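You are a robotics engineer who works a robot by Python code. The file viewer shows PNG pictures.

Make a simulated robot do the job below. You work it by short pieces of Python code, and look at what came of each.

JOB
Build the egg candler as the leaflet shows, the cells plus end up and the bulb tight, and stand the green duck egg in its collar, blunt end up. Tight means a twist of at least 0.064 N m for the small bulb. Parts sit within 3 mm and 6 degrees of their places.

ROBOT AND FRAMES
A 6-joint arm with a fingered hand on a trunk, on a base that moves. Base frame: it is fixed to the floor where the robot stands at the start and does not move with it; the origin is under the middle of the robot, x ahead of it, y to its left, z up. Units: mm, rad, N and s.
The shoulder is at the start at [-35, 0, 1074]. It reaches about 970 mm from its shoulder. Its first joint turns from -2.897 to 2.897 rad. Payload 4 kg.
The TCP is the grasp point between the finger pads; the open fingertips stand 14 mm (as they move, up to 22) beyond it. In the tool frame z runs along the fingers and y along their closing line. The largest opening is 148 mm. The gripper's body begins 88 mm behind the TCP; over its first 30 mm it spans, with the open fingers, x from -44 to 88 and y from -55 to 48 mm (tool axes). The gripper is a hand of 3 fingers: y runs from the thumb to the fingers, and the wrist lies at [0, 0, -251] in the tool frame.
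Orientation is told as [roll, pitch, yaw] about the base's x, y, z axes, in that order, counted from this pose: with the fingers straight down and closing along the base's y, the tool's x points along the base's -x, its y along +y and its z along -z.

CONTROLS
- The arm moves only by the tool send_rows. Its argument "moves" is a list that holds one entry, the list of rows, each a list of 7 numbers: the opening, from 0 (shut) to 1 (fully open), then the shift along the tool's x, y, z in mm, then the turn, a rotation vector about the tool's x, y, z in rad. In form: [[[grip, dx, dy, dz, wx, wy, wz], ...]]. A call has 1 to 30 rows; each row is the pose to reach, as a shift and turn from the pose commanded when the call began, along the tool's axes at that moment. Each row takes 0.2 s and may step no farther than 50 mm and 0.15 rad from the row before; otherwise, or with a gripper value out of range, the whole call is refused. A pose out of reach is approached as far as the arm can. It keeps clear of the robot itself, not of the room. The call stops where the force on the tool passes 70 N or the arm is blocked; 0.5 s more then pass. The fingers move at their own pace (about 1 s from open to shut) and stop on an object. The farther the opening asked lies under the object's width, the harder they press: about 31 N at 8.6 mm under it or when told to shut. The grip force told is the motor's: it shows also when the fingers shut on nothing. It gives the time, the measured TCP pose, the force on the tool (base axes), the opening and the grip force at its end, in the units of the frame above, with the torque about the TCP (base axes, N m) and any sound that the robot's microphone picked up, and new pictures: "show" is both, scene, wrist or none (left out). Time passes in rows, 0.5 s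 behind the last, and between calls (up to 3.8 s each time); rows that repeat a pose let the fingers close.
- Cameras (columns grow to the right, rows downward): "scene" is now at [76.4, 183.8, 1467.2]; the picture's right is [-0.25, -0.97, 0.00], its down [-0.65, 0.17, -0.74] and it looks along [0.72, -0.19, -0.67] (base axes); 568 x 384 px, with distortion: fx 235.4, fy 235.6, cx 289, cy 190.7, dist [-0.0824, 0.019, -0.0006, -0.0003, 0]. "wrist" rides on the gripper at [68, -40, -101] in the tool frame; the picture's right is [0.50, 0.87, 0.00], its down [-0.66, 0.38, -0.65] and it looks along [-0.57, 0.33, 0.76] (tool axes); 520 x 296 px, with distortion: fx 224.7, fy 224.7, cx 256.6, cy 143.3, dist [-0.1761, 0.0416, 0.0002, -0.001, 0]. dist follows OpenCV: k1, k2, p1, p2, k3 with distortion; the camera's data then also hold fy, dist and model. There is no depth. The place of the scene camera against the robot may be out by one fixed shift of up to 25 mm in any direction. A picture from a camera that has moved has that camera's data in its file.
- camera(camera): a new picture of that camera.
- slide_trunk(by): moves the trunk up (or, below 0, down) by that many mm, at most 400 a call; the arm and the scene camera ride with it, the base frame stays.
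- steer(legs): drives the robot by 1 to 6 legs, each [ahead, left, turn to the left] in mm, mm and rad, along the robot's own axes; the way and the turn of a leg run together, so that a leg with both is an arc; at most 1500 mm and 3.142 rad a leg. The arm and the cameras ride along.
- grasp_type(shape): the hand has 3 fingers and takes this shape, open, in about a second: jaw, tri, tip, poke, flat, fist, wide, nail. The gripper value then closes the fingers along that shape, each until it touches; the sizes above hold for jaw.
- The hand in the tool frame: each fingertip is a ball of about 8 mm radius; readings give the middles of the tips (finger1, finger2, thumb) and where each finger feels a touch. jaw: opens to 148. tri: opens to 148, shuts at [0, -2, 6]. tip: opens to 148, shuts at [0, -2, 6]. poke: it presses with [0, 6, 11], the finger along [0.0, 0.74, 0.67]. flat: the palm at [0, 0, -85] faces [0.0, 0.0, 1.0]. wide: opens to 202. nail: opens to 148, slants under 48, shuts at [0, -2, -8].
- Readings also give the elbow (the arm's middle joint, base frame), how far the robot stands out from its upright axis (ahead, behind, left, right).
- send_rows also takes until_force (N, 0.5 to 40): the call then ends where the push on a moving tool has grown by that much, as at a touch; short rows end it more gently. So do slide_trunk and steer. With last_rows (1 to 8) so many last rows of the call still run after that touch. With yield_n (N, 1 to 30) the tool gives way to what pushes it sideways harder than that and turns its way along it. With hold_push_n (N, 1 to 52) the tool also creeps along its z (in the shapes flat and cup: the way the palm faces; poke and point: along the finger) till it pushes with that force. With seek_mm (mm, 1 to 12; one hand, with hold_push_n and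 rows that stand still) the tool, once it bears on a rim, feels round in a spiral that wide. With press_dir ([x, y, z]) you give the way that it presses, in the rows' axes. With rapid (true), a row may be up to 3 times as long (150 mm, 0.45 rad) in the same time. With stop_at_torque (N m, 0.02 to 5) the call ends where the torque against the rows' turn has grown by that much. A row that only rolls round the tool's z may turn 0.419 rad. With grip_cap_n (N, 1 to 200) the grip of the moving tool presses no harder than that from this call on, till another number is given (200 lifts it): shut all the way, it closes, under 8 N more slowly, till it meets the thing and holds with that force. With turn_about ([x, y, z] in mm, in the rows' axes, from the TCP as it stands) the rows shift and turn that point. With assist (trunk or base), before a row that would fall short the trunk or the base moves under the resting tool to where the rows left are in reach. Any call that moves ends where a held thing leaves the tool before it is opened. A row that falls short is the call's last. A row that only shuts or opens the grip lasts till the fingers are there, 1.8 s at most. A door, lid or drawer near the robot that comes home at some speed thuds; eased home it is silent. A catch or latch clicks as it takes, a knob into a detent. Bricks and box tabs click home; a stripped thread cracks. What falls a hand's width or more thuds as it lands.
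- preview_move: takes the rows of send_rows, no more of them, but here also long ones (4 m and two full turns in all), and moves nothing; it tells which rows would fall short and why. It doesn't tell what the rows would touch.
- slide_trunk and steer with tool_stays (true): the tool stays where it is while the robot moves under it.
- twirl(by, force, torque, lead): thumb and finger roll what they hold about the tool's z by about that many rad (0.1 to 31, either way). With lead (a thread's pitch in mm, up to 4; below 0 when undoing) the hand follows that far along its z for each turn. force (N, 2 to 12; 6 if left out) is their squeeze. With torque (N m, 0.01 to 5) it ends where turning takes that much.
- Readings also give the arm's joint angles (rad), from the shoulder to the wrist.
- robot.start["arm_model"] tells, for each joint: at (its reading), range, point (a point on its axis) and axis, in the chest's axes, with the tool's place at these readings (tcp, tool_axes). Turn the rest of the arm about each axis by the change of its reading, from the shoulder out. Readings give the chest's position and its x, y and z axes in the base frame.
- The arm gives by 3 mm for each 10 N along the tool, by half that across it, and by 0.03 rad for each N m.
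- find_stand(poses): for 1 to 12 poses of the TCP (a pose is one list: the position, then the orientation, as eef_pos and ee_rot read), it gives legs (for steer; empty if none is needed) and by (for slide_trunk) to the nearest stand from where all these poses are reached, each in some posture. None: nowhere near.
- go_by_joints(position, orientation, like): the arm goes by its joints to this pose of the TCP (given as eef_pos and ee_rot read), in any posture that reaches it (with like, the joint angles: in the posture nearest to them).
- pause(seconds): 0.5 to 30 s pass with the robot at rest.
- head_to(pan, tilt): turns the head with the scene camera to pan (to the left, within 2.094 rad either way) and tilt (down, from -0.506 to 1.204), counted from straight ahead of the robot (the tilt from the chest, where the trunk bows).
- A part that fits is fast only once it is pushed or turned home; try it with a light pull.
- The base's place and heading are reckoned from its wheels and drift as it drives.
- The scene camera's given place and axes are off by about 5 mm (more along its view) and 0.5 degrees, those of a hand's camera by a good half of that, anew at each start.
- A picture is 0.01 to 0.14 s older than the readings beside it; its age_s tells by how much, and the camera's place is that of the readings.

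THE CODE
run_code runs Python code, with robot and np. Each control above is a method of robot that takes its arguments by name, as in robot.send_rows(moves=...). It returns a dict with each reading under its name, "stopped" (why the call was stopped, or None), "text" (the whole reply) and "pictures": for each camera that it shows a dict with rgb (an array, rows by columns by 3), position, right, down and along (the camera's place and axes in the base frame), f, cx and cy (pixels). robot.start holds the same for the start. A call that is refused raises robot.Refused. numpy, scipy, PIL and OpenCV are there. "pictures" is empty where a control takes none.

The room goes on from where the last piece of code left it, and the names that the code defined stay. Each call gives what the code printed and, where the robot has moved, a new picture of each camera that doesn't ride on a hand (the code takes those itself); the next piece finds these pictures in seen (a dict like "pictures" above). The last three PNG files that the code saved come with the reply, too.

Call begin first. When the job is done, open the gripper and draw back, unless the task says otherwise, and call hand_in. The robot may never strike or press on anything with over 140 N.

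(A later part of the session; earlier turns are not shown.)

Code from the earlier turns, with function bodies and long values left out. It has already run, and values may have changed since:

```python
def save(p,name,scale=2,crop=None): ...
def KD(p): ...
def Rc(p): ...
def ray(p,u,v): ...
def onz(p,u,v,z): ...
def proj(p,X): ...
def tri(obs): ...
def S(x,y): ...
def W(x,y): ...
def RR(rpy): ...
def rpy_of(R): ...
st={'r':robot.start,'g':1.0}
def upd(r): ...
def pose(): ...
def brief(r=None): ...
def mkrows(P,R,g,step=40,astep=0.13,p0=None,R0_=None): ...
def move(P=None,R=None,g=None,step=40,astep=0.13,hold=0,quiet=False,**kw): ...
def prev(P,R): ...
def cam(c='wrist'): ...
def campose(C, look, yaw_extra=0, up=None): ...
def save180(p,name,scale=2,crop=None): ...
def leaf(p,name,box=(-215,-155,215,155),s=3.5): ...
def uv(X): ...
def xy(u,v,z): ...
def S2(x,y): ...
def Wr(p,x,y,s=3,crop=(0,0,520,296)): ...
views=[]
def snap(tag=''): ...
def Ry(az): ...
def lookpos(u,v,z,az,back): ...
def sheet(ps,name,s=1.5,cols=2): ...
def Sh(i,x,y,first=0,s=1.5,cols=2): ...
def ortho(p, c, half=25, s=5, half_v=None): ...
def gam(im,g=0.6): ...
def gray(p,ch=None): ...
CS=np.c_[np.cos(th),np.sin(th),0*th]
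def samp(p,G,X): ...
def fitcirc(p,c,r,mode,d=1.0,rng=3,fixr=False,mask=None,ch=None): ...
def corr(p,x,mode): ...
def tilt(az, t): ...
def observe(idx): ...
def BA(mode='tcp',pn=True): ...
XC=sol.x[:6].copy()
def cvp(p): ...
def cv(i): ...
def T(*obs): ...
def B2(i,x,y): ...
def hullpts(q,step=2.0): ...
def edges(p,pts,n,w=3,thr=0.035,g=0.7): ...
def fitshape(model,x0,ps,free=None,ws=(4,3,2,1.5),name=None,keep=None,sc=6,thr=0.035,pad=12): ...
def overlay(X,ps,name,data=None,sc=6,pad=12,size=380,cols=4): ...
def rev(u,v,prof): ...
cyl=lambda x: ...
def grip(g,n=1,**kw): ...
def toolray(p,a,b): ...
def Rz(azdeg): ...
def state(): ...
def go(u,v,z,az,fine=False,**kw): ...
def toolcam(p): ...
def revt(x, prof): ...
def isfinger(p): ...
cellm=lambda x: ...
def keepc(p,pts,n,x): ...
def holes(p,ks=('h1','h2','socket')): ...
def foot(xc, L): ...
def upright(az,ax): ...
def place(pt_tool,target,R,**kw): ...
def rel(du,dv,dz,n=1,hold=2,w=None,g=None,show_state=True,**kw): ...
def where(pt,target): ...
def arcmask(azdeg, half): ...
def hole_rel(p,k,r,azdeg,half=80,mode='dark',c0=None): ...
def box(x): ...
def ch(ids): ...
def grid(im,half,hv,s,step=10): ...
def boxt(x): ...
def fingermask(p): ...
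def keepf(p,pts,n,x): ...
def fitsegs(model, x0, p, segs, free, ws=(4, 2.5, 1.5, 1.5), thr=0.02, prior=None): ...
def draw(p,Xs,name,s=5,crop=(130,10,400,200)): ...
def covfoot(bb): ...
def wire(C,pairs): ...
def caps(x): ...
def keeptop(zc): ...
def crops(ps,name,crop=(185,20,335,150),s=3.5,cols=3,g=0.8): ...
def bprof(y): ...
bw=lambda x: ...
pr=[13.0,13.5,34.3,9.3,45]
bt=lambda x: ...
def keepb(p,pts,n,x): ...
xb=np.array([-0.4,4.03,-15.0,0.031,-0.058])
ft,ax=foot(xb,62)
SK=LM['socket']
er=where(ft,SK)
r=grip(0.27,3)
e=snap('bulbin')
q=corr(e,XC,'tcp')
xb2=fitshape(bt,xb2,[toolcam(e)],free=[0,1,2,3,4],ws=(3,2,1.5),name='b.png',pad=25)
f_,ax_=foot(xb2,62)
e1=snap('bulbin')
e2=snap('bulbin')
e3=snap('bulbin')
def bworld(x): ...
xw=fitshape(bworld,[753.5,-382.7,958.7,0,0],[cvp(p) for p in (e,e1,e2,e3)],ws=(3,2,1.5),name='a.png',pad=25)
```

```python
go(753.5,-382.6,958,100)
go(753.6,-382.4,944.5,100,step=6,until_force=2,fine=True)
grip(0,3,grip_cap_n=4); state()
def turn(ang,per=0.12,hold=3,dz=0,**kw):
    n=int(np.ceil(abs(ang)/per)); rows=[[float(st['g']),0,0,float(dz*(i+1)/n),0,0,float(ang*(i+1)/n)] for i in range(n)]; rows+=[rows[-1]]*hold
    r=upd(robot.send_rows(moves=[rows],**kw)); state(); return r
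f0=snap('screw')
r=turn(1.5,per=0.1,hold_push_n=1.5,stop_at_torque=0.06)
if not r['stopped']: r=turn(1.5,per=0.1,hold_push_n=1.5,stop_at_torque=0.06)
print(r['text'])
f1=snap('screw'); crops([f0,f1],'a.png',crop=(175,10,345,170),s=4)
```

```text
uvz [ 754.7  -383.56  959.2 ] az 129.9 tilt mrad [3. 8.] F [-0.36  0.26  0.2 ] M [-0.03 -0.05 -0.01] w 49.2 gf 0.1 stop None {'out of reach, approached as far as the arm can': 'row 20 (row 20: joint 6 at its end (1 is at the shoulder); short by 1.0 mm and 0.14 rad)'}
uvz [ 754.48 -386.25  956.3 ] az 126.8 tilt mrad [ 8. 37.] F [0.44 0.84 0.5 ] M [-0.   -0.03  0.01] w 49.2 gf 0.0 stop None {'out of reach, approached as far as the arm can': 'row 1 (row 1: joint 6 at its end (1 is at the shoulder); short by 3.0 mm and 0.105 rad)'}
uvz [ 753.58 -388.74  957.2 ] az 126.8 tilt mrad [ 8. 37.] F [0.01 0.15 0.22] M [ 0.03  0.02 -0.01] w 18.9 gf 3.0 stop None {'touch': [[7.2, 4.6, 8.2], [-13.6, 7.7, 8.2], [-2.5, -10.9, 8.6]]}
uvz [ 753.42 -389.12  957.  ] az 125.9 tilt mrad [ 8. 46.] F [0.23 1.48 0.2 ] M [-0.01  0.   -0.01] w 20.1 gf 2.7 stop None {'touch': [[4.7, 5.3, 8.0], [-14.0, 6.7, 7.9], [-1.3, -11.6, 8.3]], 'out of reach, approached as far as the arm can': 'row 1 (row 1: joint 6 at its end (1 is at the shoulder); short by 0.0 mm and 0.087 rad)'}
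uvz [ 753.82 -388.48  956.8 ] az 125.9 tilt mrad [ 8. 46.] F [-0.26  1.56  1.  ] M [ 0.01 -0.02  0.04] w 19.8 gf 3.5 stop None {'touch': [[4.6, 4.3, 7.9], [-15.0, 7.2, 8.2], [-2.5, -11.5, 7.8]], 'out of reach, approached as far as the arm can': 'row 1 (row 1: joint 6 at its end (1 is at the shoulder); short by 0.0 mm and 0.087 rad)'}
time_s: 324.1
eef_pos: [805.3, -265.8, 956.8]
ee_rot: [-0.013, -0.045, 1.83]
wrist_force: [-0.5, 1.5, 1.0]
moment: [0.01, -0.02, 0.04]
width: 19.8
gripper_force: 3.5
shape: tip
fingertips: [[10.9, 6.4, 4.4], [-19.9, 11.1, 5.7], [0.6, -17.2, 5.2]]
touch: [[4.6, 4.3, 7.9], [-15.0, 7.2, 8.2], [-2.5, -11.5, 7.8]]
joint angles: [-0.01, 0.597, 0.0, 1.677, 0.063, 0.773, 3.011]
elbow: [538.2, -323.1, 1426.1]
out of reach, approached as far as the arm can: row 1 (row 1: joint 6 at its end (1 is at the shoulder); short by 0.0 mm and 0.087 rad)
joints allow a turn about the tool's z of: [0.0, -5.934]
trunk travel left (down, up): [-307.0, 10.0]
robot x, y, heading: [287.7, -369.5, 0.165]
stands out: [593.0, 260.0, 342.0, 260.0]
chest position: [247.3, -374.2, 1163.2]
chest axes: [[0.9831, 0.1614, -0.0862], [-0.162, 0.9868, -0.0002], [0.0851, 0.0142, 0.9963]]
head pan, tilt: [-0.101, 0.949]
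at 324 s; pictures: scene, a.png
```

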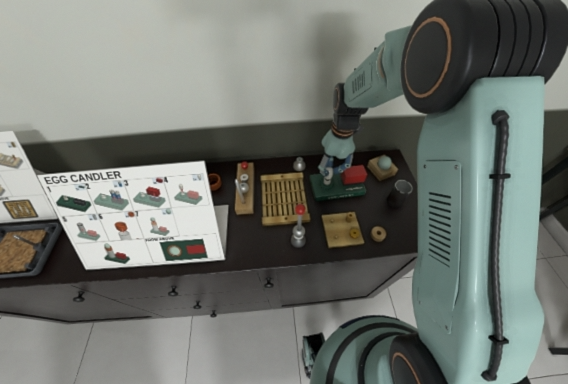

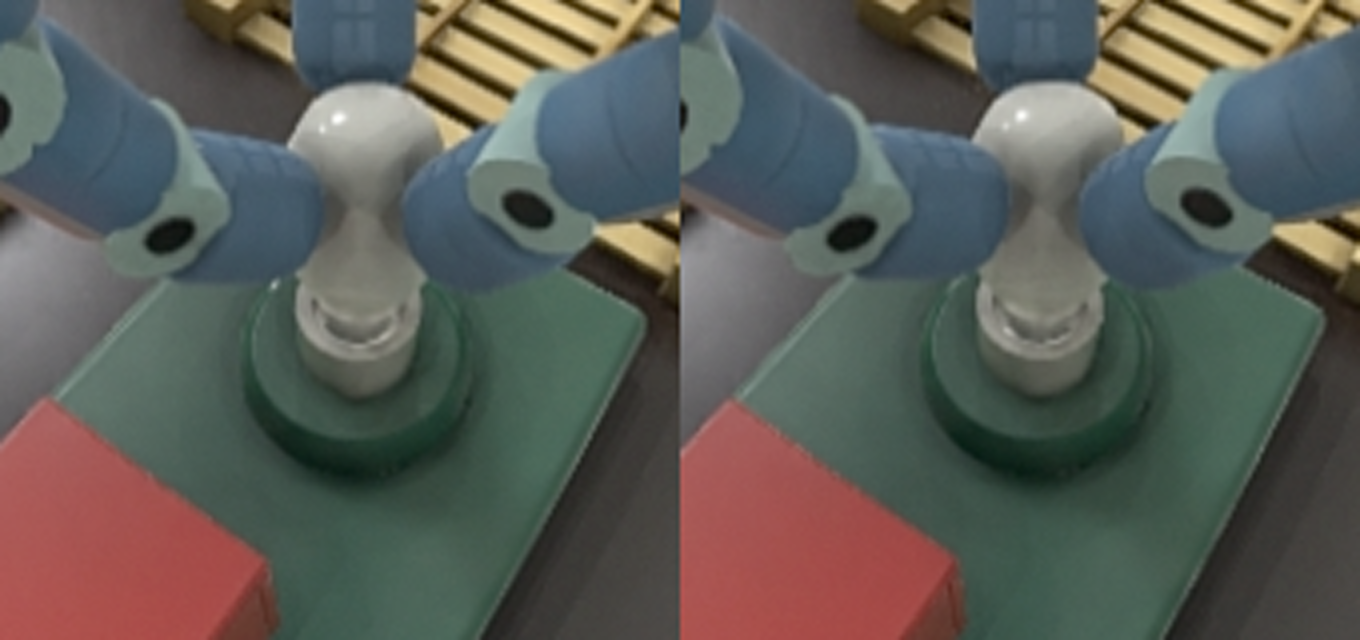

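```python
_state=state
class Short(Exception): pass
def state():
    _state()
    if any(k.startswith('out of reach') for k in st['r']): raise Short('row fell short')
grip(0.33,3); rel(0,4,12,n=3)
for az in (-190,-100,-10,95): go(753.5,-382.6,968,az)
go(753.6,-382.4,944.5,95,step=6,until_force=2,fine=True)
e=snap('bulbin'); xb2=fitshape(bt,[0,0,-15,0,0],[toolcam(e)],free=[0,1,2],ws=(4,3,2,1.5),name='b.png',pad=25)
print(st['r']["joints allow a turn about the tool's z of"])
```

```text
uvz [ 754.4  -386.75  968.6 ] az 125.6 tilt mrad [-0. 53.] F [-0.21 -0.01  0.13] M [ 0.01 -0.02  0.02] w 48.7 gf 0.0 stop None {}
uvz [ 754.12 -380.83  968.5 ] az 169.5 tilt mrad [ -0. -16.] F [-0.03  0.66  0.01] M [ 0.01 -0.    0.04] w 48.7 gf 0.1 stop None {}
uvz [ 753.23 -380.08  968.  ] az -100.2 tilt mrad [ 4. -2.] F [ 0.19  0.02 -0.15] M [ 0.01 -0.   -0.01] w 48.7 gf 0.0 stop None {}
uvz [ 753.61 -384.09  968.1 ] az -9.7 tilt mrad [1. 2.] F [-0.17 -0.1  -0.37] M [ 0.02 -0.    0.01] w 48.7 gf 0.0 stop None {}
uvz [ 753.21 -384.03  966.8 ] az 94.9 tilt mrad [-0.  1.] F [ 0.6  -0.15  0.64] M [-0.02  0.   -0.02] w 48.7 gf 0.1 stop None {}
uvz [ 754.64 -382.03  943.  ] az 95.4 tilt mrad [-0.  2.] F [-0.04  0.25  0.  ] M [-0.   -0.01 -0.01] w 48.7 gf 0.1 stop None {}
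fit [  1.41   0.65 -16.68   0.     0.  ] med res 0.18 83
[5.585, -0.349]
at 341 s; pictures: scene, b.png
```

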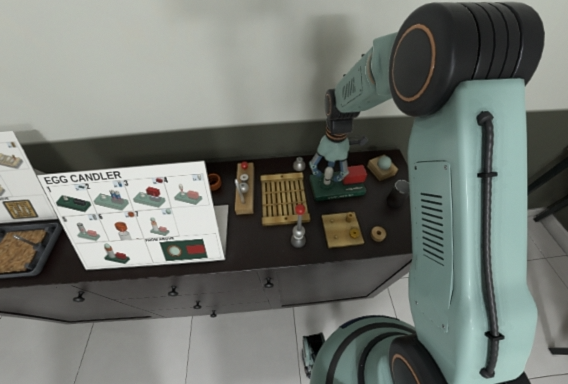

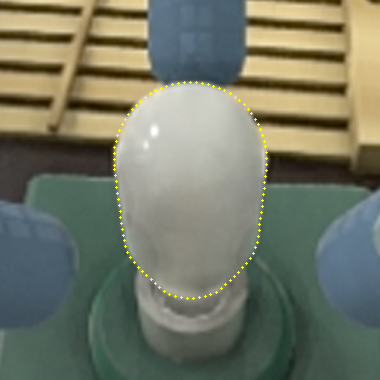

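```python
def trel(dx,dy,dz,hold=2,**kw):
    rows=[[float(st['g']),float(dx),float(dy),float(dz),0,0,0]]*(1+hold); r=upd(robot.send_rows(moves=[rows],**kw)); state(); return r
trel(1.1,0.4,-1)
grip(0,3,grip_cap_n=4); state()
f0=snap('screw')
r=turn(1.5,per=0.1,hold_push_n=1.5,stop_at_torque=0.06)
if not r['stopped']: r=turn(1.5,per=0.1,hold_push_n=1.5,stop_at_torque=0.06)
print(r['text'])
f1=snap('screw'); crops([f0,f1],'a.png',crop=(175,10,345,170),s=4)
```

```text
uvz [ 753.92 -384.04  944.4 ] az 95.4 tilt mrad [-0.  2.] F [-0.17 -0.03 -0.24] M [-0.   -0.03 -0.01] w 48.7 gf 0.1 stop None {}
uvz [ 753.82 -384.02  944.2 ] az 95.4 tilt mrad [-0.  2.] F [ 0.05 -0.29  0.15] M [-0.04  0.03  0.  ] w 22.0 gf 4.1 stop None {'touch': [[10.9, 6.0, 6.0], [-11.5, 7.2, 6.1], [-0.7, -12.3, 6.3]]}
uvz [ 753.9  -383.53  943.5 ] az 9.4 tilt mrad [-3.  0.] F [-3.09  0.52  1.54] M [0.01 0.02 0.01] w 22.7 gf 3.6 stop None {'touch': [[12.1, 5.9, 5.6], [-12.3, 6.7, 5.1], [-1.3, -11.9, 6.3]]}
uvz [ 754.35 -381.98  942.4 ] az -76.5 tilt mrad [-4.  2.] F [-2.58  2.92  1.87] M [ 0.02 -0.01  0.02] w 23.2 gf 3.7 stop None {'touch': [[12.3, 5.7, 6.2], [-10.9, 6.2, 4.4], [-0.8, -12.3, 5.5]]}
time_s: 351.5
eef_pos: [804.8, -259.3, 942.4]
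ee_rot: [-0.004, 0.001, -1.702]
wrist_force: [-3.5, 3.0, 0.2]
mean force: [-3.0, 2.48, 1.87]
moment: [0.02, -0.01, 0.02]
width: 23.2
gripper_force: 3.7
shape: tip
fingertips: [[16.8, 9.3, 5.6], [-16.8, 9.3, 5.2], [0.8, -18.9, 6.3]]
touch: [[12.3, 5.7, 6.2], [-10.9, 6.2, 4.4], [-0.8, -12.3, 5.5]]
joint angles: [-0.042, 0.628, 0.0, 1.67, -0.002, 0.759, 0.337]
elbow: [544.7, -313.8, 1417.8]
joints allow a turn about the tool's z of: [2.618, -3.316]
trunk travel left (down, up): [-307.0, 10.0]
robot x, y, heading: [287.7, -369.5, 0.165]
stands out: [577.0, 260.0, 342.0, 260.0]
chest position: [247.0, -374.1, 1163.2]
chest axes: [[0.9832, 0.1613, -0.086], [-0.1619, 0.9868, -0.0003], [0.0848, 0.0142, 0.9963]]
head pan, tilt: [-0.101, 0.949]
at 352 s; pictures: scene, a.png
```

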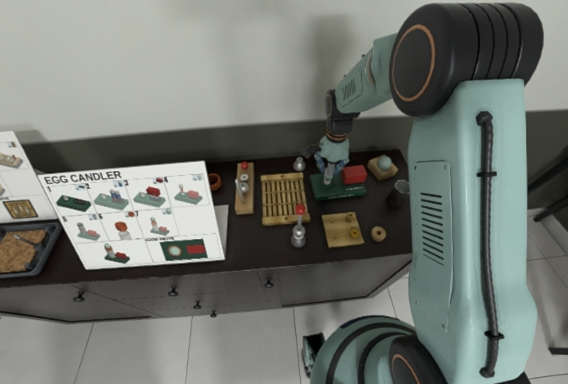

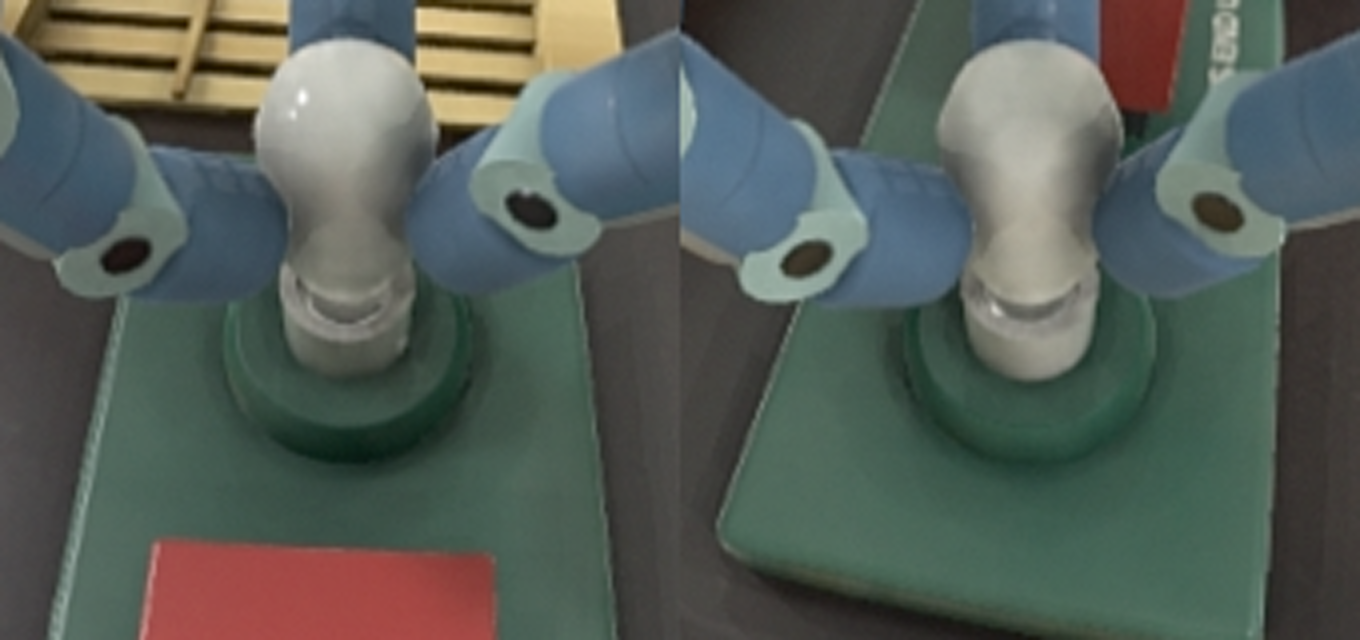

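```python
rel(-0.5,0.6,0)
r=turn(1.2,per=0.1,hold_push_n=1.5,stop_at_torque=0.06)
if not r['stopped']: r=turn(1.2,per=0.1,hold_push_n=1.5,stop_at_torque=0.06)
f1=snap('screw')
def bulbtop():
    e=snap('bulbin'); x=fitshape(bt,[0,0,-15,0,0],[toolcam(e)],free=[0,1,2],ws=(4,3,2,1.5),name='b.png',pad=25); print('bulb top',uv(e['tcp']+e['R']@x[:3])); return x
if not r['stopped']:
    grip(0.3,3); bulbtop()
crops([f1,views[-1]],'a.png',crop=(175,10,345,170),s=4)
```

```text
uvz [ 754.46 -381.9   942.4 ] az -76.5 tilt mrad [-4.  1.] F [-2.25  3.15  1.  ] M [0.03 0.02 0.01] w 23.1 gf 4.1 stop None {'touch': [[12.2, 6.2, 7.0], [-11.2, 6.1, 5.4], [-1.2, -13.4, 6.6]]}
uvz [ 753.26 -382.42  942.2 ] az -145.4 tilt mrad [ 4. -2.] F [-0.24  2.58  2.08] M [ 0.01 -0.02 -0.01] w 22.8 gf 4.1 stop None {'touch': [[11.7, 5.0, 6.3], [-11.6, 6.0, 4.7], [-0.7, -12.8, 6.1]]}
uvz [ 754.59 -383.03  939.9 ] az 146.1 tilt mrad [ 4. -2.] F [ 0.14 -0.04  1.21] M [0.   0.01 0.02] w 22.3 gf 3.7 stop None {'touch': [[11.0, 6.2, 6.4], [-12.4, 7.1, 6.1], [-0.5, -12.3, 6.1]]}
fit [  0.05   0.19 -17.68   0.     0.  ] med res 0.18 83
bulb top [ 753.39 -383.47  957.68]
at 360 s; pictures: scene, b.png, a.png
```

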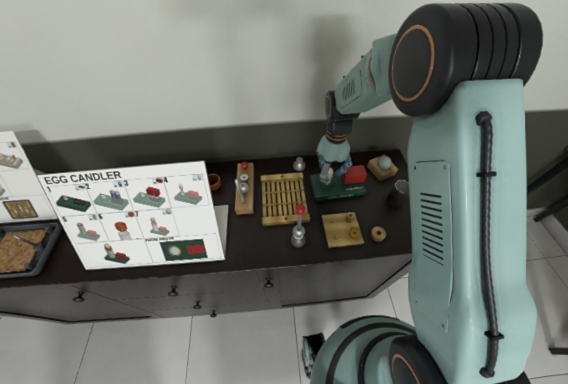

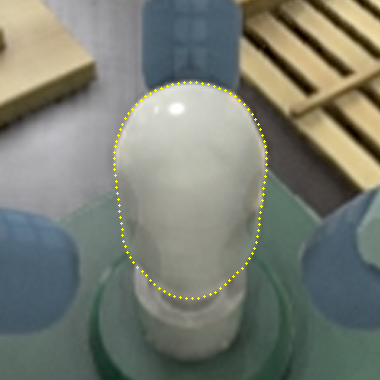

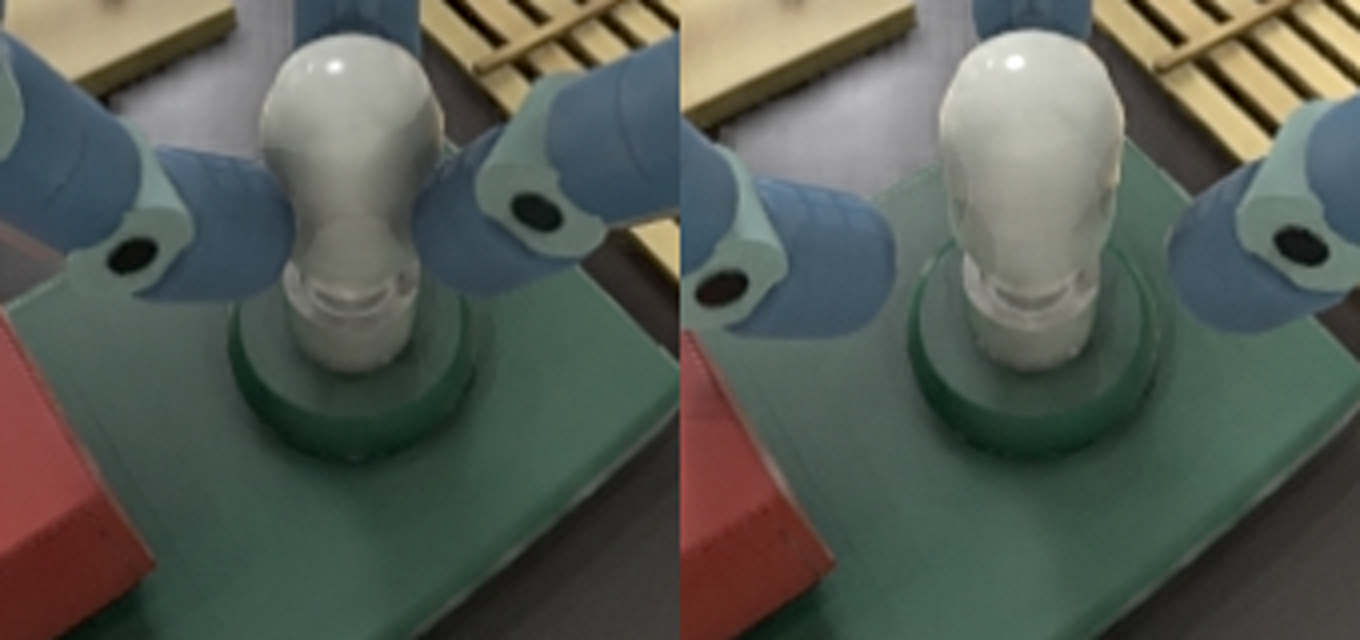

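```python
def windback(ang=5.4):
    turn(-ang,per=0.3,hold=2)
def centre(ztop=-16):
    x=bulbtop()
    if abs(x[0])>0.5 or abs(x[1])>0.5 or abs(x[2]-ztop)>1.5: trel(x[0]*.9,x[1]*.9,x[2]-ztop)
def stroke(tot=5.4,per=0.07,tq=0.05):
    done=0
    while done<tot-1e-6:
        a_=min(1.8,tot-done); r=turn(a_,per=per,hold_push_n=1.5,stop_at_torque=tq); done+=a_
        if r['stopped']: return r
    return r
windback(); centre()
grip(0,3,grip_cap_n=4); state()
r=stroke()
f1=snap('screw'); crops([f1],'a.png',crop=(175,10,345,170),s=4)
```

```text
uvz [ 752.93 -383.28  941.7 ] az 95.5 tilt mrad [2. 1.] F [0.3  0.21 0.06] M [0.03 0.01 0.01] w 44.9 gf 0.0 stop None {}
fit [  0.24   0.4  -17.65   0.     0.  ] med res 0.19 85
bulb top [ 752.43 -383.35  959.35]
uvz [ 753.82 -383.42  941.6 ] az 95.4 tilt mrad [3. 2.] F [ 0.28  0.02 -0.01] M [-0.   -0.01  0.03] w 44.9 gf 0.1 stop None {}
uvz [ 753.39 -383.55  941.6 ] az 95.4 tilt mrad [3. 2.] F [ 0.25 -0.3   0.29] M [-0.02 -0.02  0.  ] w 21.6 gf 3.0 stop None {'touch': [[9.9, 7.0, 5.7], [-11.4, 8.0, 4.9], [0.1, -12.1, 5.3]]}
uvz [ 752.37 -382.98  939.2 ] az -7.9 tilt mrad [-1.  1.] F [-3.42  0.93  1.31] M [0.   0.03 0.01] w 22.6 gf 3.9 stop None {'touch': [[11.4, 7.0, 5.6], [-10.3, 6.9, 5.1], [0.2, -12.2, 5.7]]}
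uvz [ 753.52 -381.45  938.7 ] az -110.8 tilt mrad [ 2. -1.] F [0.03 2.88 1.26] M [ 0.04  0.03 -0.02] w 22.8 gf 3.7 stop None {'touch': [[11.0, 7.5, 5.5], [-11.9, 7.3, 4.1], [0.2, -12.2, 6.0]]}
uvz [ 754.36 -381.88  938.4 ] az 146.1 tilt mrad [ 4. -2.] F [ 2.19 -0.3   1.5 ] M [-0.01  0.01  0.  ] w 23.2 gf 3.7 stop None {'touch': [[9.7, 6.6, 6.2], [-12.0, 6.8, 5.6], [0.5, -13.7, 6.4]]}
at 385 s; pictures: scene, b.png, a.png
```

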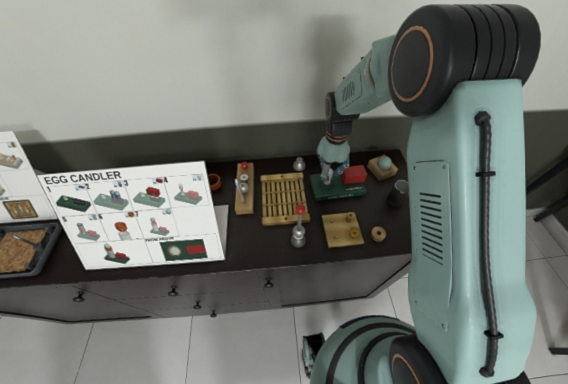

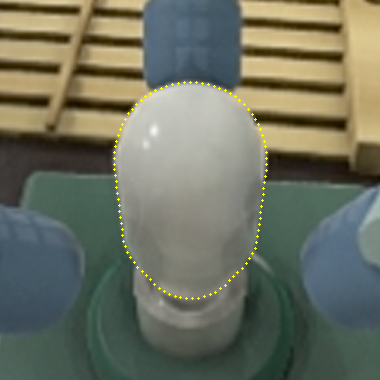

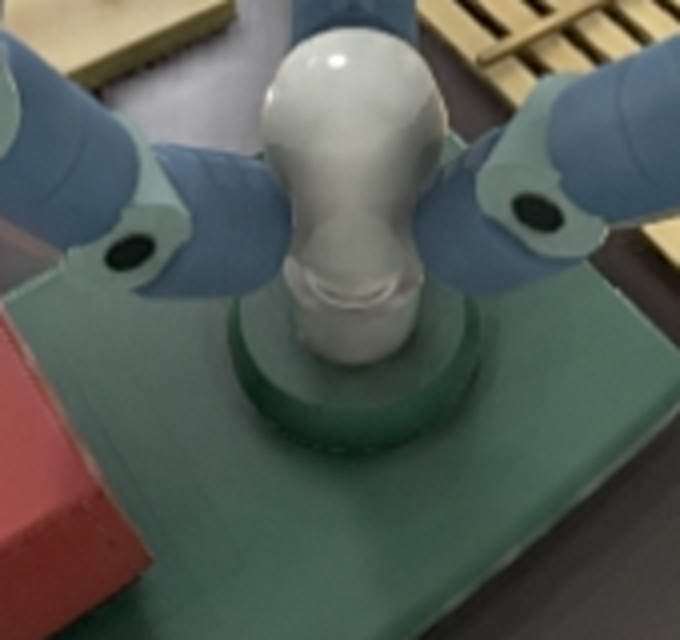

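```python
grip(0.3,3); bulbtop(); g1=views[-1]
windback(); centre(); g2=views[-1]
grip(0,3,grip_cap_n=4); state()
r=stroke()
f1=snap('screw'); crops([g1,g2,f1],'a.png',crop=(175,10,345,170),s=3)
```

```text
fit [  0.26  -0.79 -18.65   0.     0.  ] med res 0.19 86
bulb top [ 754.1  -383.07  955.75]
uvz [ 754.16 -383.77  937.2 ] az 95.3 tilt mrad [-1. -0.] F [-0.18  0.16 -0.05] M [ 0.03  0.01 -0.03] w 43.0 gf 0.1 stop None {}
fit [  0.22   0.62 -18.05   0.     0.  ] med res 0.14 79
bulb top [ 753.53 -383.71  955.25]
uvz [ 753.76 -383.1   940.2 ] az 95.3 tilt mrad [ 0. -2.] F [-0.49  0.15  0.2 ] M [ 0.01 -0.03 -0.02] w 43.0 gf 0.1 stop None {}
uvz [ 754.06 -383.15  939.9 ] az 95.3 tilt mrad [ 0. -2.] F [ 0.17 -0.2   0.12] M [0.   0.   0.02] w 21.9 gf 2.6 stop None {'touch': [[10.9, 5.8, 6.0], [-11.5, 6.8, 6.6], [-0.3, -12.6, 6.4]]}
uvz [ 751.95 -383.02  938.4 ] az -7.6 tilt mrad [ 2. -2.] F [-0.08  1.36  1.06] M [-0.01  0.03 -0.02] w 22.0 gf 3.9 stop None {'touch': [[11.0, 5.3, 6.3], [-12.1, 7.4, 6.0], [-0.2, -12.3, 6.9]]}
uvz [ 754.1  -383.56  937.1 ] az -111.0 tilt mrad [1. 1.] F [1.85 1.56 1.77] M [-0.02  0.    0.02] w 20.7 gf 4.4 stop None {'touch': [[12.0, 4.9, 6.0], [-11.7, 6.0, 6.5], [0.5, -12.8, 6.7]]}
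uvz [ 753.29 -383.54  935.3 ] az 146.0 tilt mrad [ 3. -2.] F [1.14 2.01 1.26] M [ 0.04 -0.01  0.01] w 20.7 gf 3.8 stop None {'touch': [[12.3, 4.7, 6.3], [-10.8, 6.4, 5.7], [0.3, -13.5, 5.8]]}
at 411 s; pictures: scene, b.png, a.png
```

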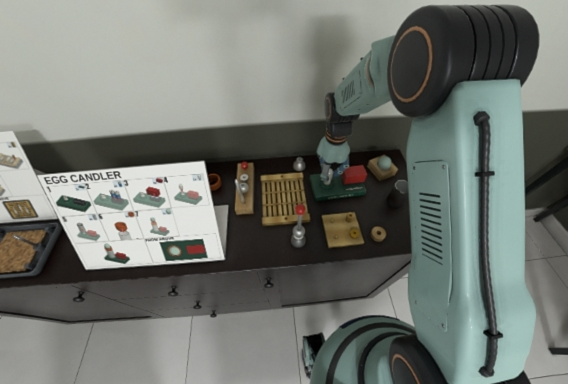

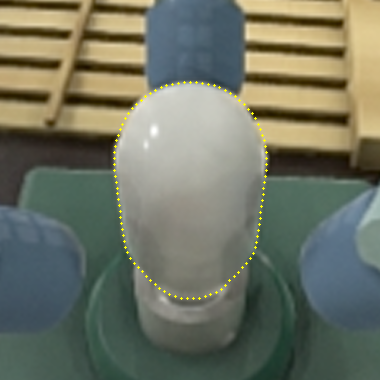

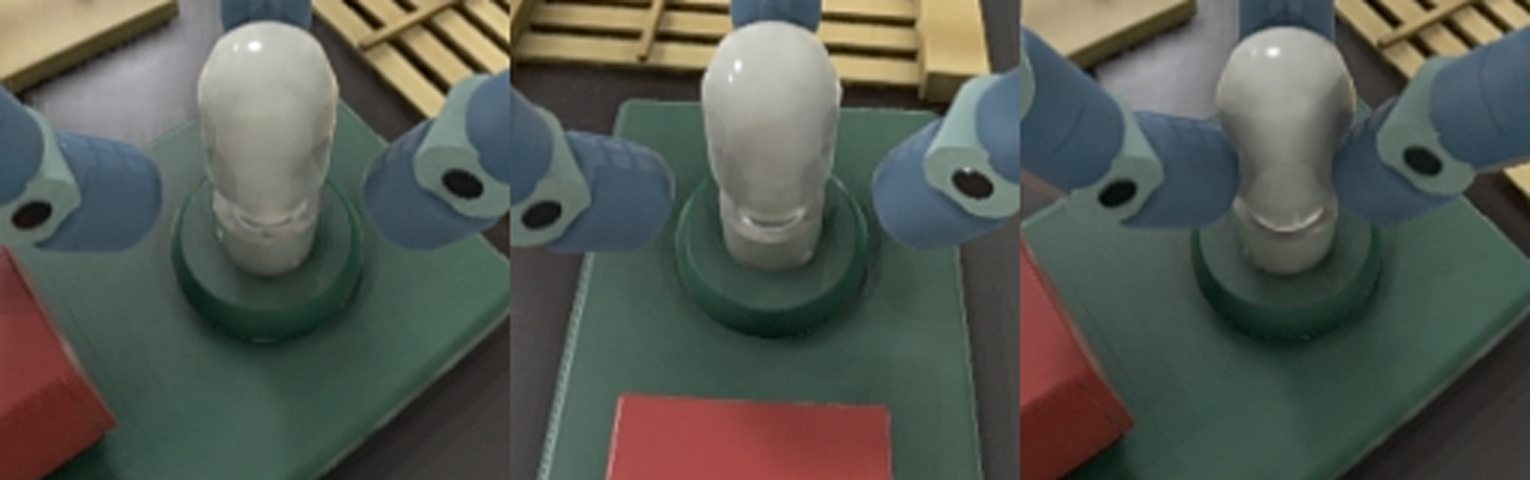

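```python
def stroke(tot=5.4,per=0.05,tq=0.05):
    done=0
    while done<tot-1e-6:
        a_=min(27*per-1e-6,tot-done); r=turn(a_,per=per,hold_push_n=1.5,stop_at_torque=tq); done+=a_
        if r['stopped'] or 'heard' in r: return r
    return r
grip(0.3,3); bulbtop(); g1=views[-1]
windback(); centre(); g2=views[-1]
grip(0,3,grip_cap_n=4); state()
r=stroke(5.39)
f1=snap('screw'); crops([g1,g2,f1],'a.png',crop=(175,10,345,170),s=3)
```

```text
fit [  0.06  -0.67 -18.12   0.     0.  ] med res 0.19 85
bulb top [ 752.79 -383.79  952.82]
uvz [ 752.31 -384.6   935.1 ] az 95.4 tilt mrad [-3.  0.] F [0.3  0.33 0.01] M [ 0.    0.   -0.02] w 44.6 gf 0.1 stop None {}
fit [ -0.56   0.14 -17.78   0.     0.  ] med res 0.18 81
bulb top [ 752.48 -384.03  952.88]
uvz [ 753.5  -382.86  936.5 ] az 95.3 tilt mrad [-3.  0.] F [ 0.16  0.28 -0.1 ] M [-0.01  0.    0.01] w 44.6 gf 0.0 stop None {}
uvz [ 753.3  -382.83  936.1 ] az 95.1 tilt mrad [-1. -0.] F [-0.03  0.14  0.25] M [-0.03 -0.02  0.05] w 21.6 gf 4.1 stop None {'touch': [[11.6, 5.5, 6.0], [-11.8, 6.3, 6.0], [-0.5, -12.6, 5.4]]}
uvz [ 752.58 -382.92  934.8 ] az 18.3 tilt mrad [-1.  0.] F [0.59 1.4  1.57] M [0.02 0.01 0.02] w 23.3 gf 4.7 stop None {'touch': [[10.7, 7.0, 6.0], [-11.9, 7.4, 5.7], [0.0, -13.5, 4.8]]}
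uvz [ 752.97 -382.98  934.4 ] az -56.9 tilt mrad [-1. -3.] F [1.21 0.62 1.2 ] M [-0.02  0.04  0.06] w 22.7 gf 4.0 stop stopped in row 27: the torque grew by the amount asked; the commanded pose is now the measured one {'touch': [[10.8, 6.2, 5.7], [-9.4, 7.4, 5.8], [-0.4, -12.8, 4.5]], 'stopped in row 27': 'the torque grew by the amount asked; the commanded pose is now the measured one'}
at 432 s; pictures: scene, b.png, a.png
```

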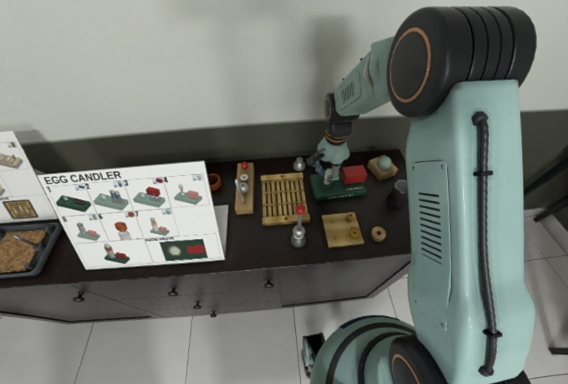

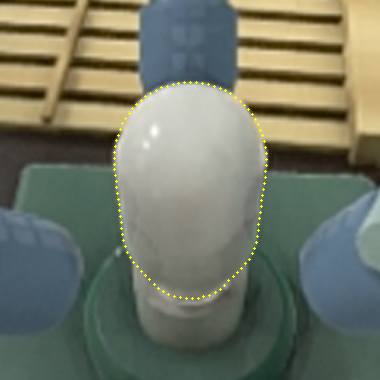

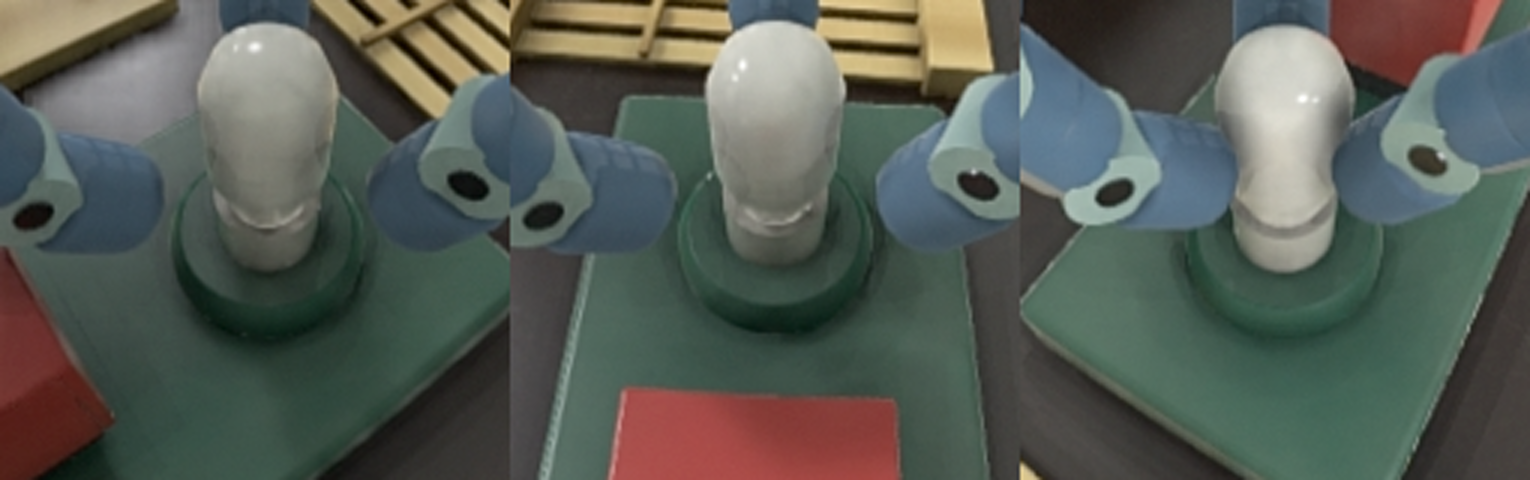

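```python
def mz(n=12):
    v=[];f=[]
    for i in range(n):
        r=upd(robot.pause(seconds=0.5)); v.append(r['moment'][2]); f.append(r['wrist_force'])
        if 'heard' in r: print('heard',r['heard'])
    print('Mz %.3f +- %.3f'%(np.mean(v),np.std(v)/np.sqrt(n)),v,uv(np.mean(f,0))); return np.mean(v)
mz()
grip(0,3,grip_cap_n=8); state(); mz()
```

```text
Mz 0.068 +- 0.006 [0.1, 0.05, 0.07, 0.07, 0.09, 0.1, 0.07, 0.03, 0.06, 0.07, 0.06, 0.04] [-0.19  0.57  0.12]
uvz [ 752.46 -383.    934.4 ] az -56.9 tilt mrad [-1. -1.] F [-0.74  0.28  0.46] M [-0.02  0.02  0.06] w 21.5 gf 8.4 stop None {'touch': [[10.7, 7.0, 6.0], [-10.9, 7.4, 5.9], [0.6, -11.7, 5.3]]}
Mz 0.048 +- 0.005 [0.03, 0.05, 0.05, 0.06, 0.02, 0.04, 0.08, 0.05, 0.05, 0.03, 0.07, 0.05] [-1.51  0.06  0.25]
at 445 s; pictures: scene
```

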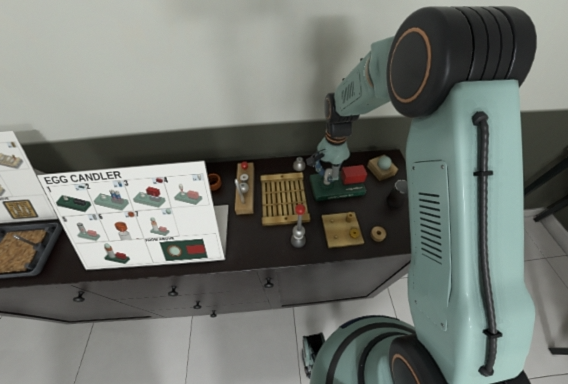

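```python
for i in range(8):
    r=turn(0.025,per=0.0125,hold=0)
    m=mz(8)
    if m>0.09 or 'heard' in r: break
```

```text
uvz [ 752.87 -382.96  934.3 ] az -57.9 tilt mrad [ 3. -1.] F [-1.63  0.56 -0.2 ] M [-0.    0.04  0.05] w 22.3 gf 8.0 stop None {'touch': [[10.8, 7.6, 5.9], [-11.6, 6.4, 6.2], [0.6, -13.5, 5.5]]}
Mz -0.015 +- 0.013 [0.06, 0.03, -0.05, -0.03, -0.02, -0.02, -0.03, -0.06] [ 1.   -1.13  0.25]
uvz [ 755.68 -382.5   933.4 ] az -59.8 tilt mrad [-0.  1.] F [ 1.34 -0.52 -0.4 ] M [ 0.01 -0.    0.  ] w 22.4 gf 8.0 stop None {'touch': [[12.5, 5.2, 6.2], [-9.6, 7.0, 5.6], [-0.2, -13.9, 4.8]]}
Mz -0.041 +- 0.008 [-0.08, -0.02, -0.01, -0.05, -0.07, -0.03, -0.03, -0.04] [ 2.22 -0.67 -0.13]
uvz [ 755.48 -382.47  933.4 ] az -61.0 tilt mrad [1. 1.] F [ 2.68 -0.32 -0.5 ] M [ 0.01 -0.02 -0.01] w 22.8 gf 7.5 stop None {'touch': [[11.4, 5.6, 5.5], [-10.0, 6.0, 6.4], [0.8, -13.7, 5.5]]}
Mz -0.013 +- 0.005 [-0.01, -0.03, -0.01, -0.03, 0.02, -0.01, -0.02, -0.01] [ 3.03 -0.56  0.44]
uvz [ 755.5  -382.37  933.7 ] az -62.7 tilt mrad [ 2. -2.] F [ 3.31 -2.75 -0.5 ] M [-0.01  0.    0.  ] w 21.3 gf 7.9 stop None {'touch': [[12.3, 4.8, 6.1], [-10.1, 5.7, 6.7], [0.8, -14.7, 6.8]]}
Mz 0.042 +- 0.007 [0.03, 0.02, 0.01, 0.03, 0.06, 0.07, 0.06, 0.06] [ 2.8  -2.68  0.12]
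uvz [ 755.3  -382.34  933.5 ] az -63.8 tilt mrad [ 2. -1.] F [ 3.26 -2.44 -0.7 ] M [-0.01  0.    0.07] w 21.9 gf 8.2 stop None {'touch': [[11.7, 5.8, 6.0], [-10.6, 6.9, 6.1], [1.7, -14.1, 6.2]]}
Mz 0.068 +- 0.005 [0.06, 0.08, 0.08, 0.05, 0.08, 0.06, 0.08, 0.05] [ 2.99 -2.75  0.22]
uvz [ 755.39 -382.45  933.5 ] az -65.3 tilt mrad [ 2. -2.] F [ 0.7  -2.64 -0.2 ] M [-0.02  0.    0.08] w 21.9 gf 8.1 stop None {'touch': [[12.7, 5.1, 6.4], [-10.5, 5.7, 5.3], [0.7, -14.4, 5.7]]}
Mz 0.094 +- 0.007 [0.1, 0.13, 0.1, 0.1, 0.1, 0.09, 0.08, 0.05] [ 0.74 -3.   -0.05]
at 473 s; pictures: scene
```

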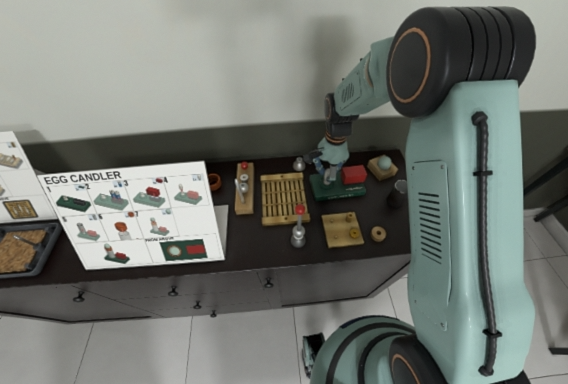

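```python
m=mz(8)
if m<0.105:
    r=turn(0.02,per=0.01,hold=0); m=mz(14)
print(st['r']['robot x, y, heading'],st['r']['chest position'],st['r']['touch'])
```

```text
Mz 0.065 +- 0.005 [0.06, 0.06, 0.08, 0.05, 0.05, 0.07, 0.09, 0.06] [ 0.97 -2.6   0.26]
uvz [ 755.19 -382.42  933.7 ] az -66.5 tilt mrad [ 1. -6.] F [ 0.65 -3.55  0.7 ] M [-0.05  0.04  0.08] w 21.5 gf 8.6 stop None {'touch': [[12.6, 6.3, 6.0], [-10.4, 5.3, 6.2], [0.8, -14.0, 6.2]]}
Mz 0.086 +- 0.005 [0.12, 0.08, 0.1, 0.07, 0.09, 0.05, 0.06, 0.09, 0.08, 0.1, 0.06, 0.08, 0.11, 0.11] [ 1.   -2.8   0.07]
[287.7, -369.5, 0.165] [247.5, -374.7, 1163.2] [[12.1, 5.8, 5.4], [-10.3, 5.3, 5.6], [0.9, -14.3, 6.5]]
at 485 s; pictures: scene
```

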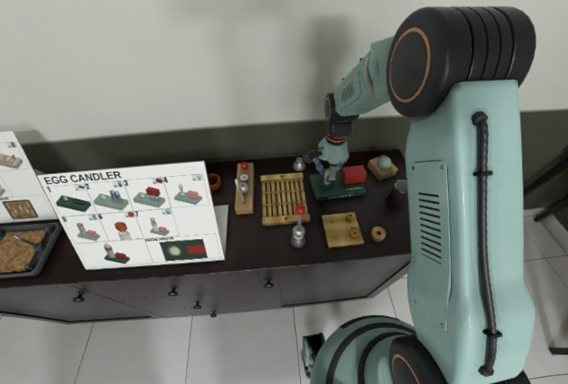

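```python
r=turn(0.03,per=0.01,hold=0); m=mz(10)
P,Rn=pose(); print('axis offset',uv(SK-P)[:2])
```

```text
uvz [ 755.35 -382.65  933.5 ] az -68.3 tilt mrad [1. 2.] F [-0.03 -0.81  0.2 ] M [-0.01 -0.02  0.06] w 21.9 gf 7.4 stop None {'touch': [[11.0, 6.8, 5.8], [-10.2, 5.5, 5.9], [1.2, -14.4, 6.6]]}
Mz 0.059 +- 0.006 [0.06, 0.06, 0.05, 0.1, 0.03, 0.06, 0.03, 0.07, 0.05, 0.08] [-0.27 -0.96  0.15]
axis offset [-1.82 -0.19]
at 491 s; pictures: scene
```

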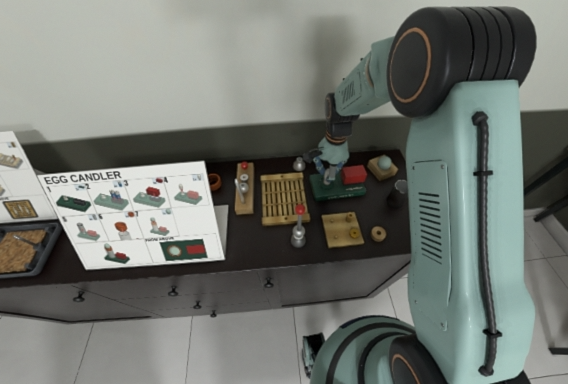

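```python
grip(0.3,3); state(); mz(14); x=bulbtop(); e=views[-1]
q=cvp(e)
plate0=np.array([754.9,-426,np.radians(92.8),170,96,852,878])
cb=np.array([757.8,-472.5,np.radians(92.8),73.1,41.1,892.3,932.2])
allp=[(0,1),(2,3),(4,5),(6,7),(1,3),(3,7),(7,5),(5,1)]
draw(e,[(q,wire(box(cb),allp),(255,255,0)),(q,wire(box(plate0),allp[4:]),(0,255,255))],'a.png',3,(60,0,460,296))
draw(views[53],[(cv(53),wire(box(cb),allp),(255,255,0)),(cv(53),wire(box(plate0),allp[4:]),(0,255,255))],'c.png',4,(140,30,420,200))
```

```text
uvz [ 755.3  -382.34  933.5 ] az -68.2 tilt mrad [0. 0.] F [-0.11 -0.17  0.12] M [-0.01  0.02 -0.04] w 43.6 gf 0.0 stop None {}
Mz 0.001 +- 0.006 [-0.02, 0.0, 0.04, 0.01, -0.04, 0.0, -0.02, -0.01, 0.0, -0.01, 0.02, 0.0, 0.0, 0.04] [-0.03 -0.35 -0.24]
fit [  1.5   -1.1  -18.27   0.     0.  ] med res 0.19 91
bulb top [ 754.42 -380.69  951.77]
at 500 s; pictures: scene, b.png, a.png, c.png
```

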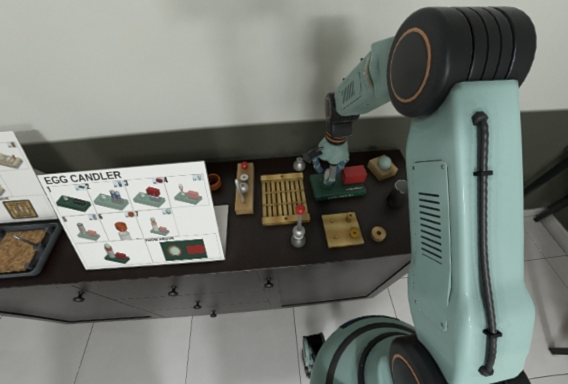

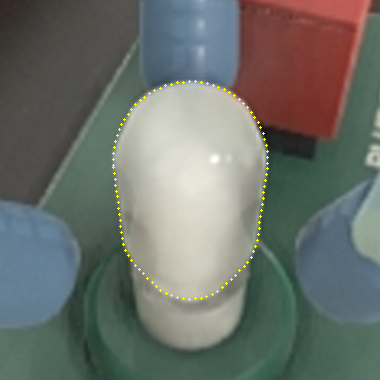

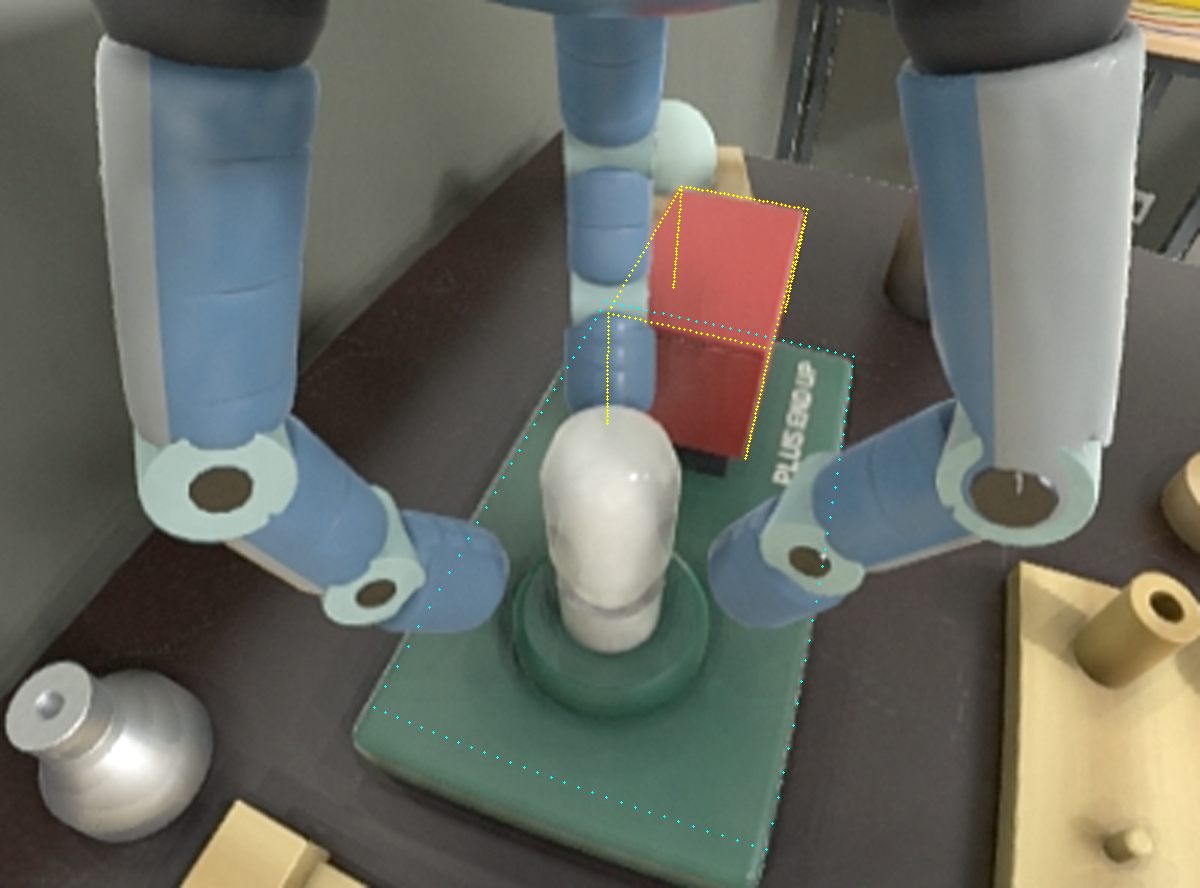

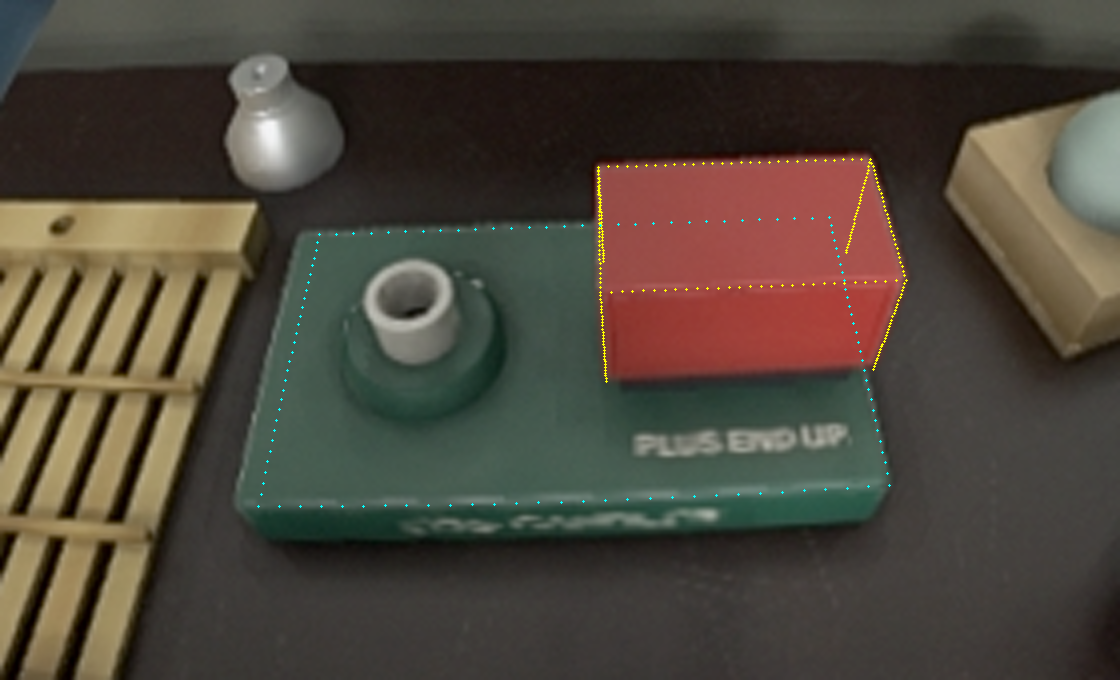

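```python
trel(x[0]*.9,x[1]*.9,-2)
grip(0,3,grip_cap_n=4); grip(0,3,grip_cap_n=12); state(); mz(8)
r=turn(0.36,per=0.015,hold=0,stop_at_torque=0.09); mz(10)
```

```text
uvz [ 753.39 -382.24  935.1 ] az -68.2 tilt mrad [0. 0.] F [ 0.19 -0.26  0.2 ] M [-0.02  0.    0.  ] w 43.6 gf 0.0 stop None {}
uvz [ 753.59 -382.27  934.9 ] az -68.2 tilt mrad [0. 0.] F [ 0.37 -0.44 -0.09] M [-0.01  0.   -0.03] w 22.0 gf 8.1 stop None {'touch': [[11.3, 6.4, 6.9], [-11.9, 7.1, 6.5], [-1.1, -13.4, 5.8]]}
Mz -0.010 +- 0.008 [0.01, -0.03, -0.04, -0.01, 0.0, 0.0, -0.04, 0.03] [ 0.34 -0.4   0.09]
uvz [ 753.51 -382.76  934.6 ] az -74.3 tilt mrad [0. 0.] F [ 0.58 -0.8   0.7 ] M [-0.02  0.02  0.04] w 22.1 gf 11.0 stop stopped in row 8: the torque grew by the amount asked; the commanded pose is now the measured one {'touch': [[11.4, 4.7, 4.6], [-11.9, 6.9, 6.2], [0.0, -12.8, 4.9]], 'stopped in row 8': 'the torque grew by the amount asked; the commanded pose is now the measured one'}
Mz 0.111 +- 0.005 [0.1, 0.13, 0.12, 0.11, 0.09, 0.1, 0.14, 0.11, 0.11, 0.1] [1.45 0.41 0.14]
at 514 s; pictures: scene
```

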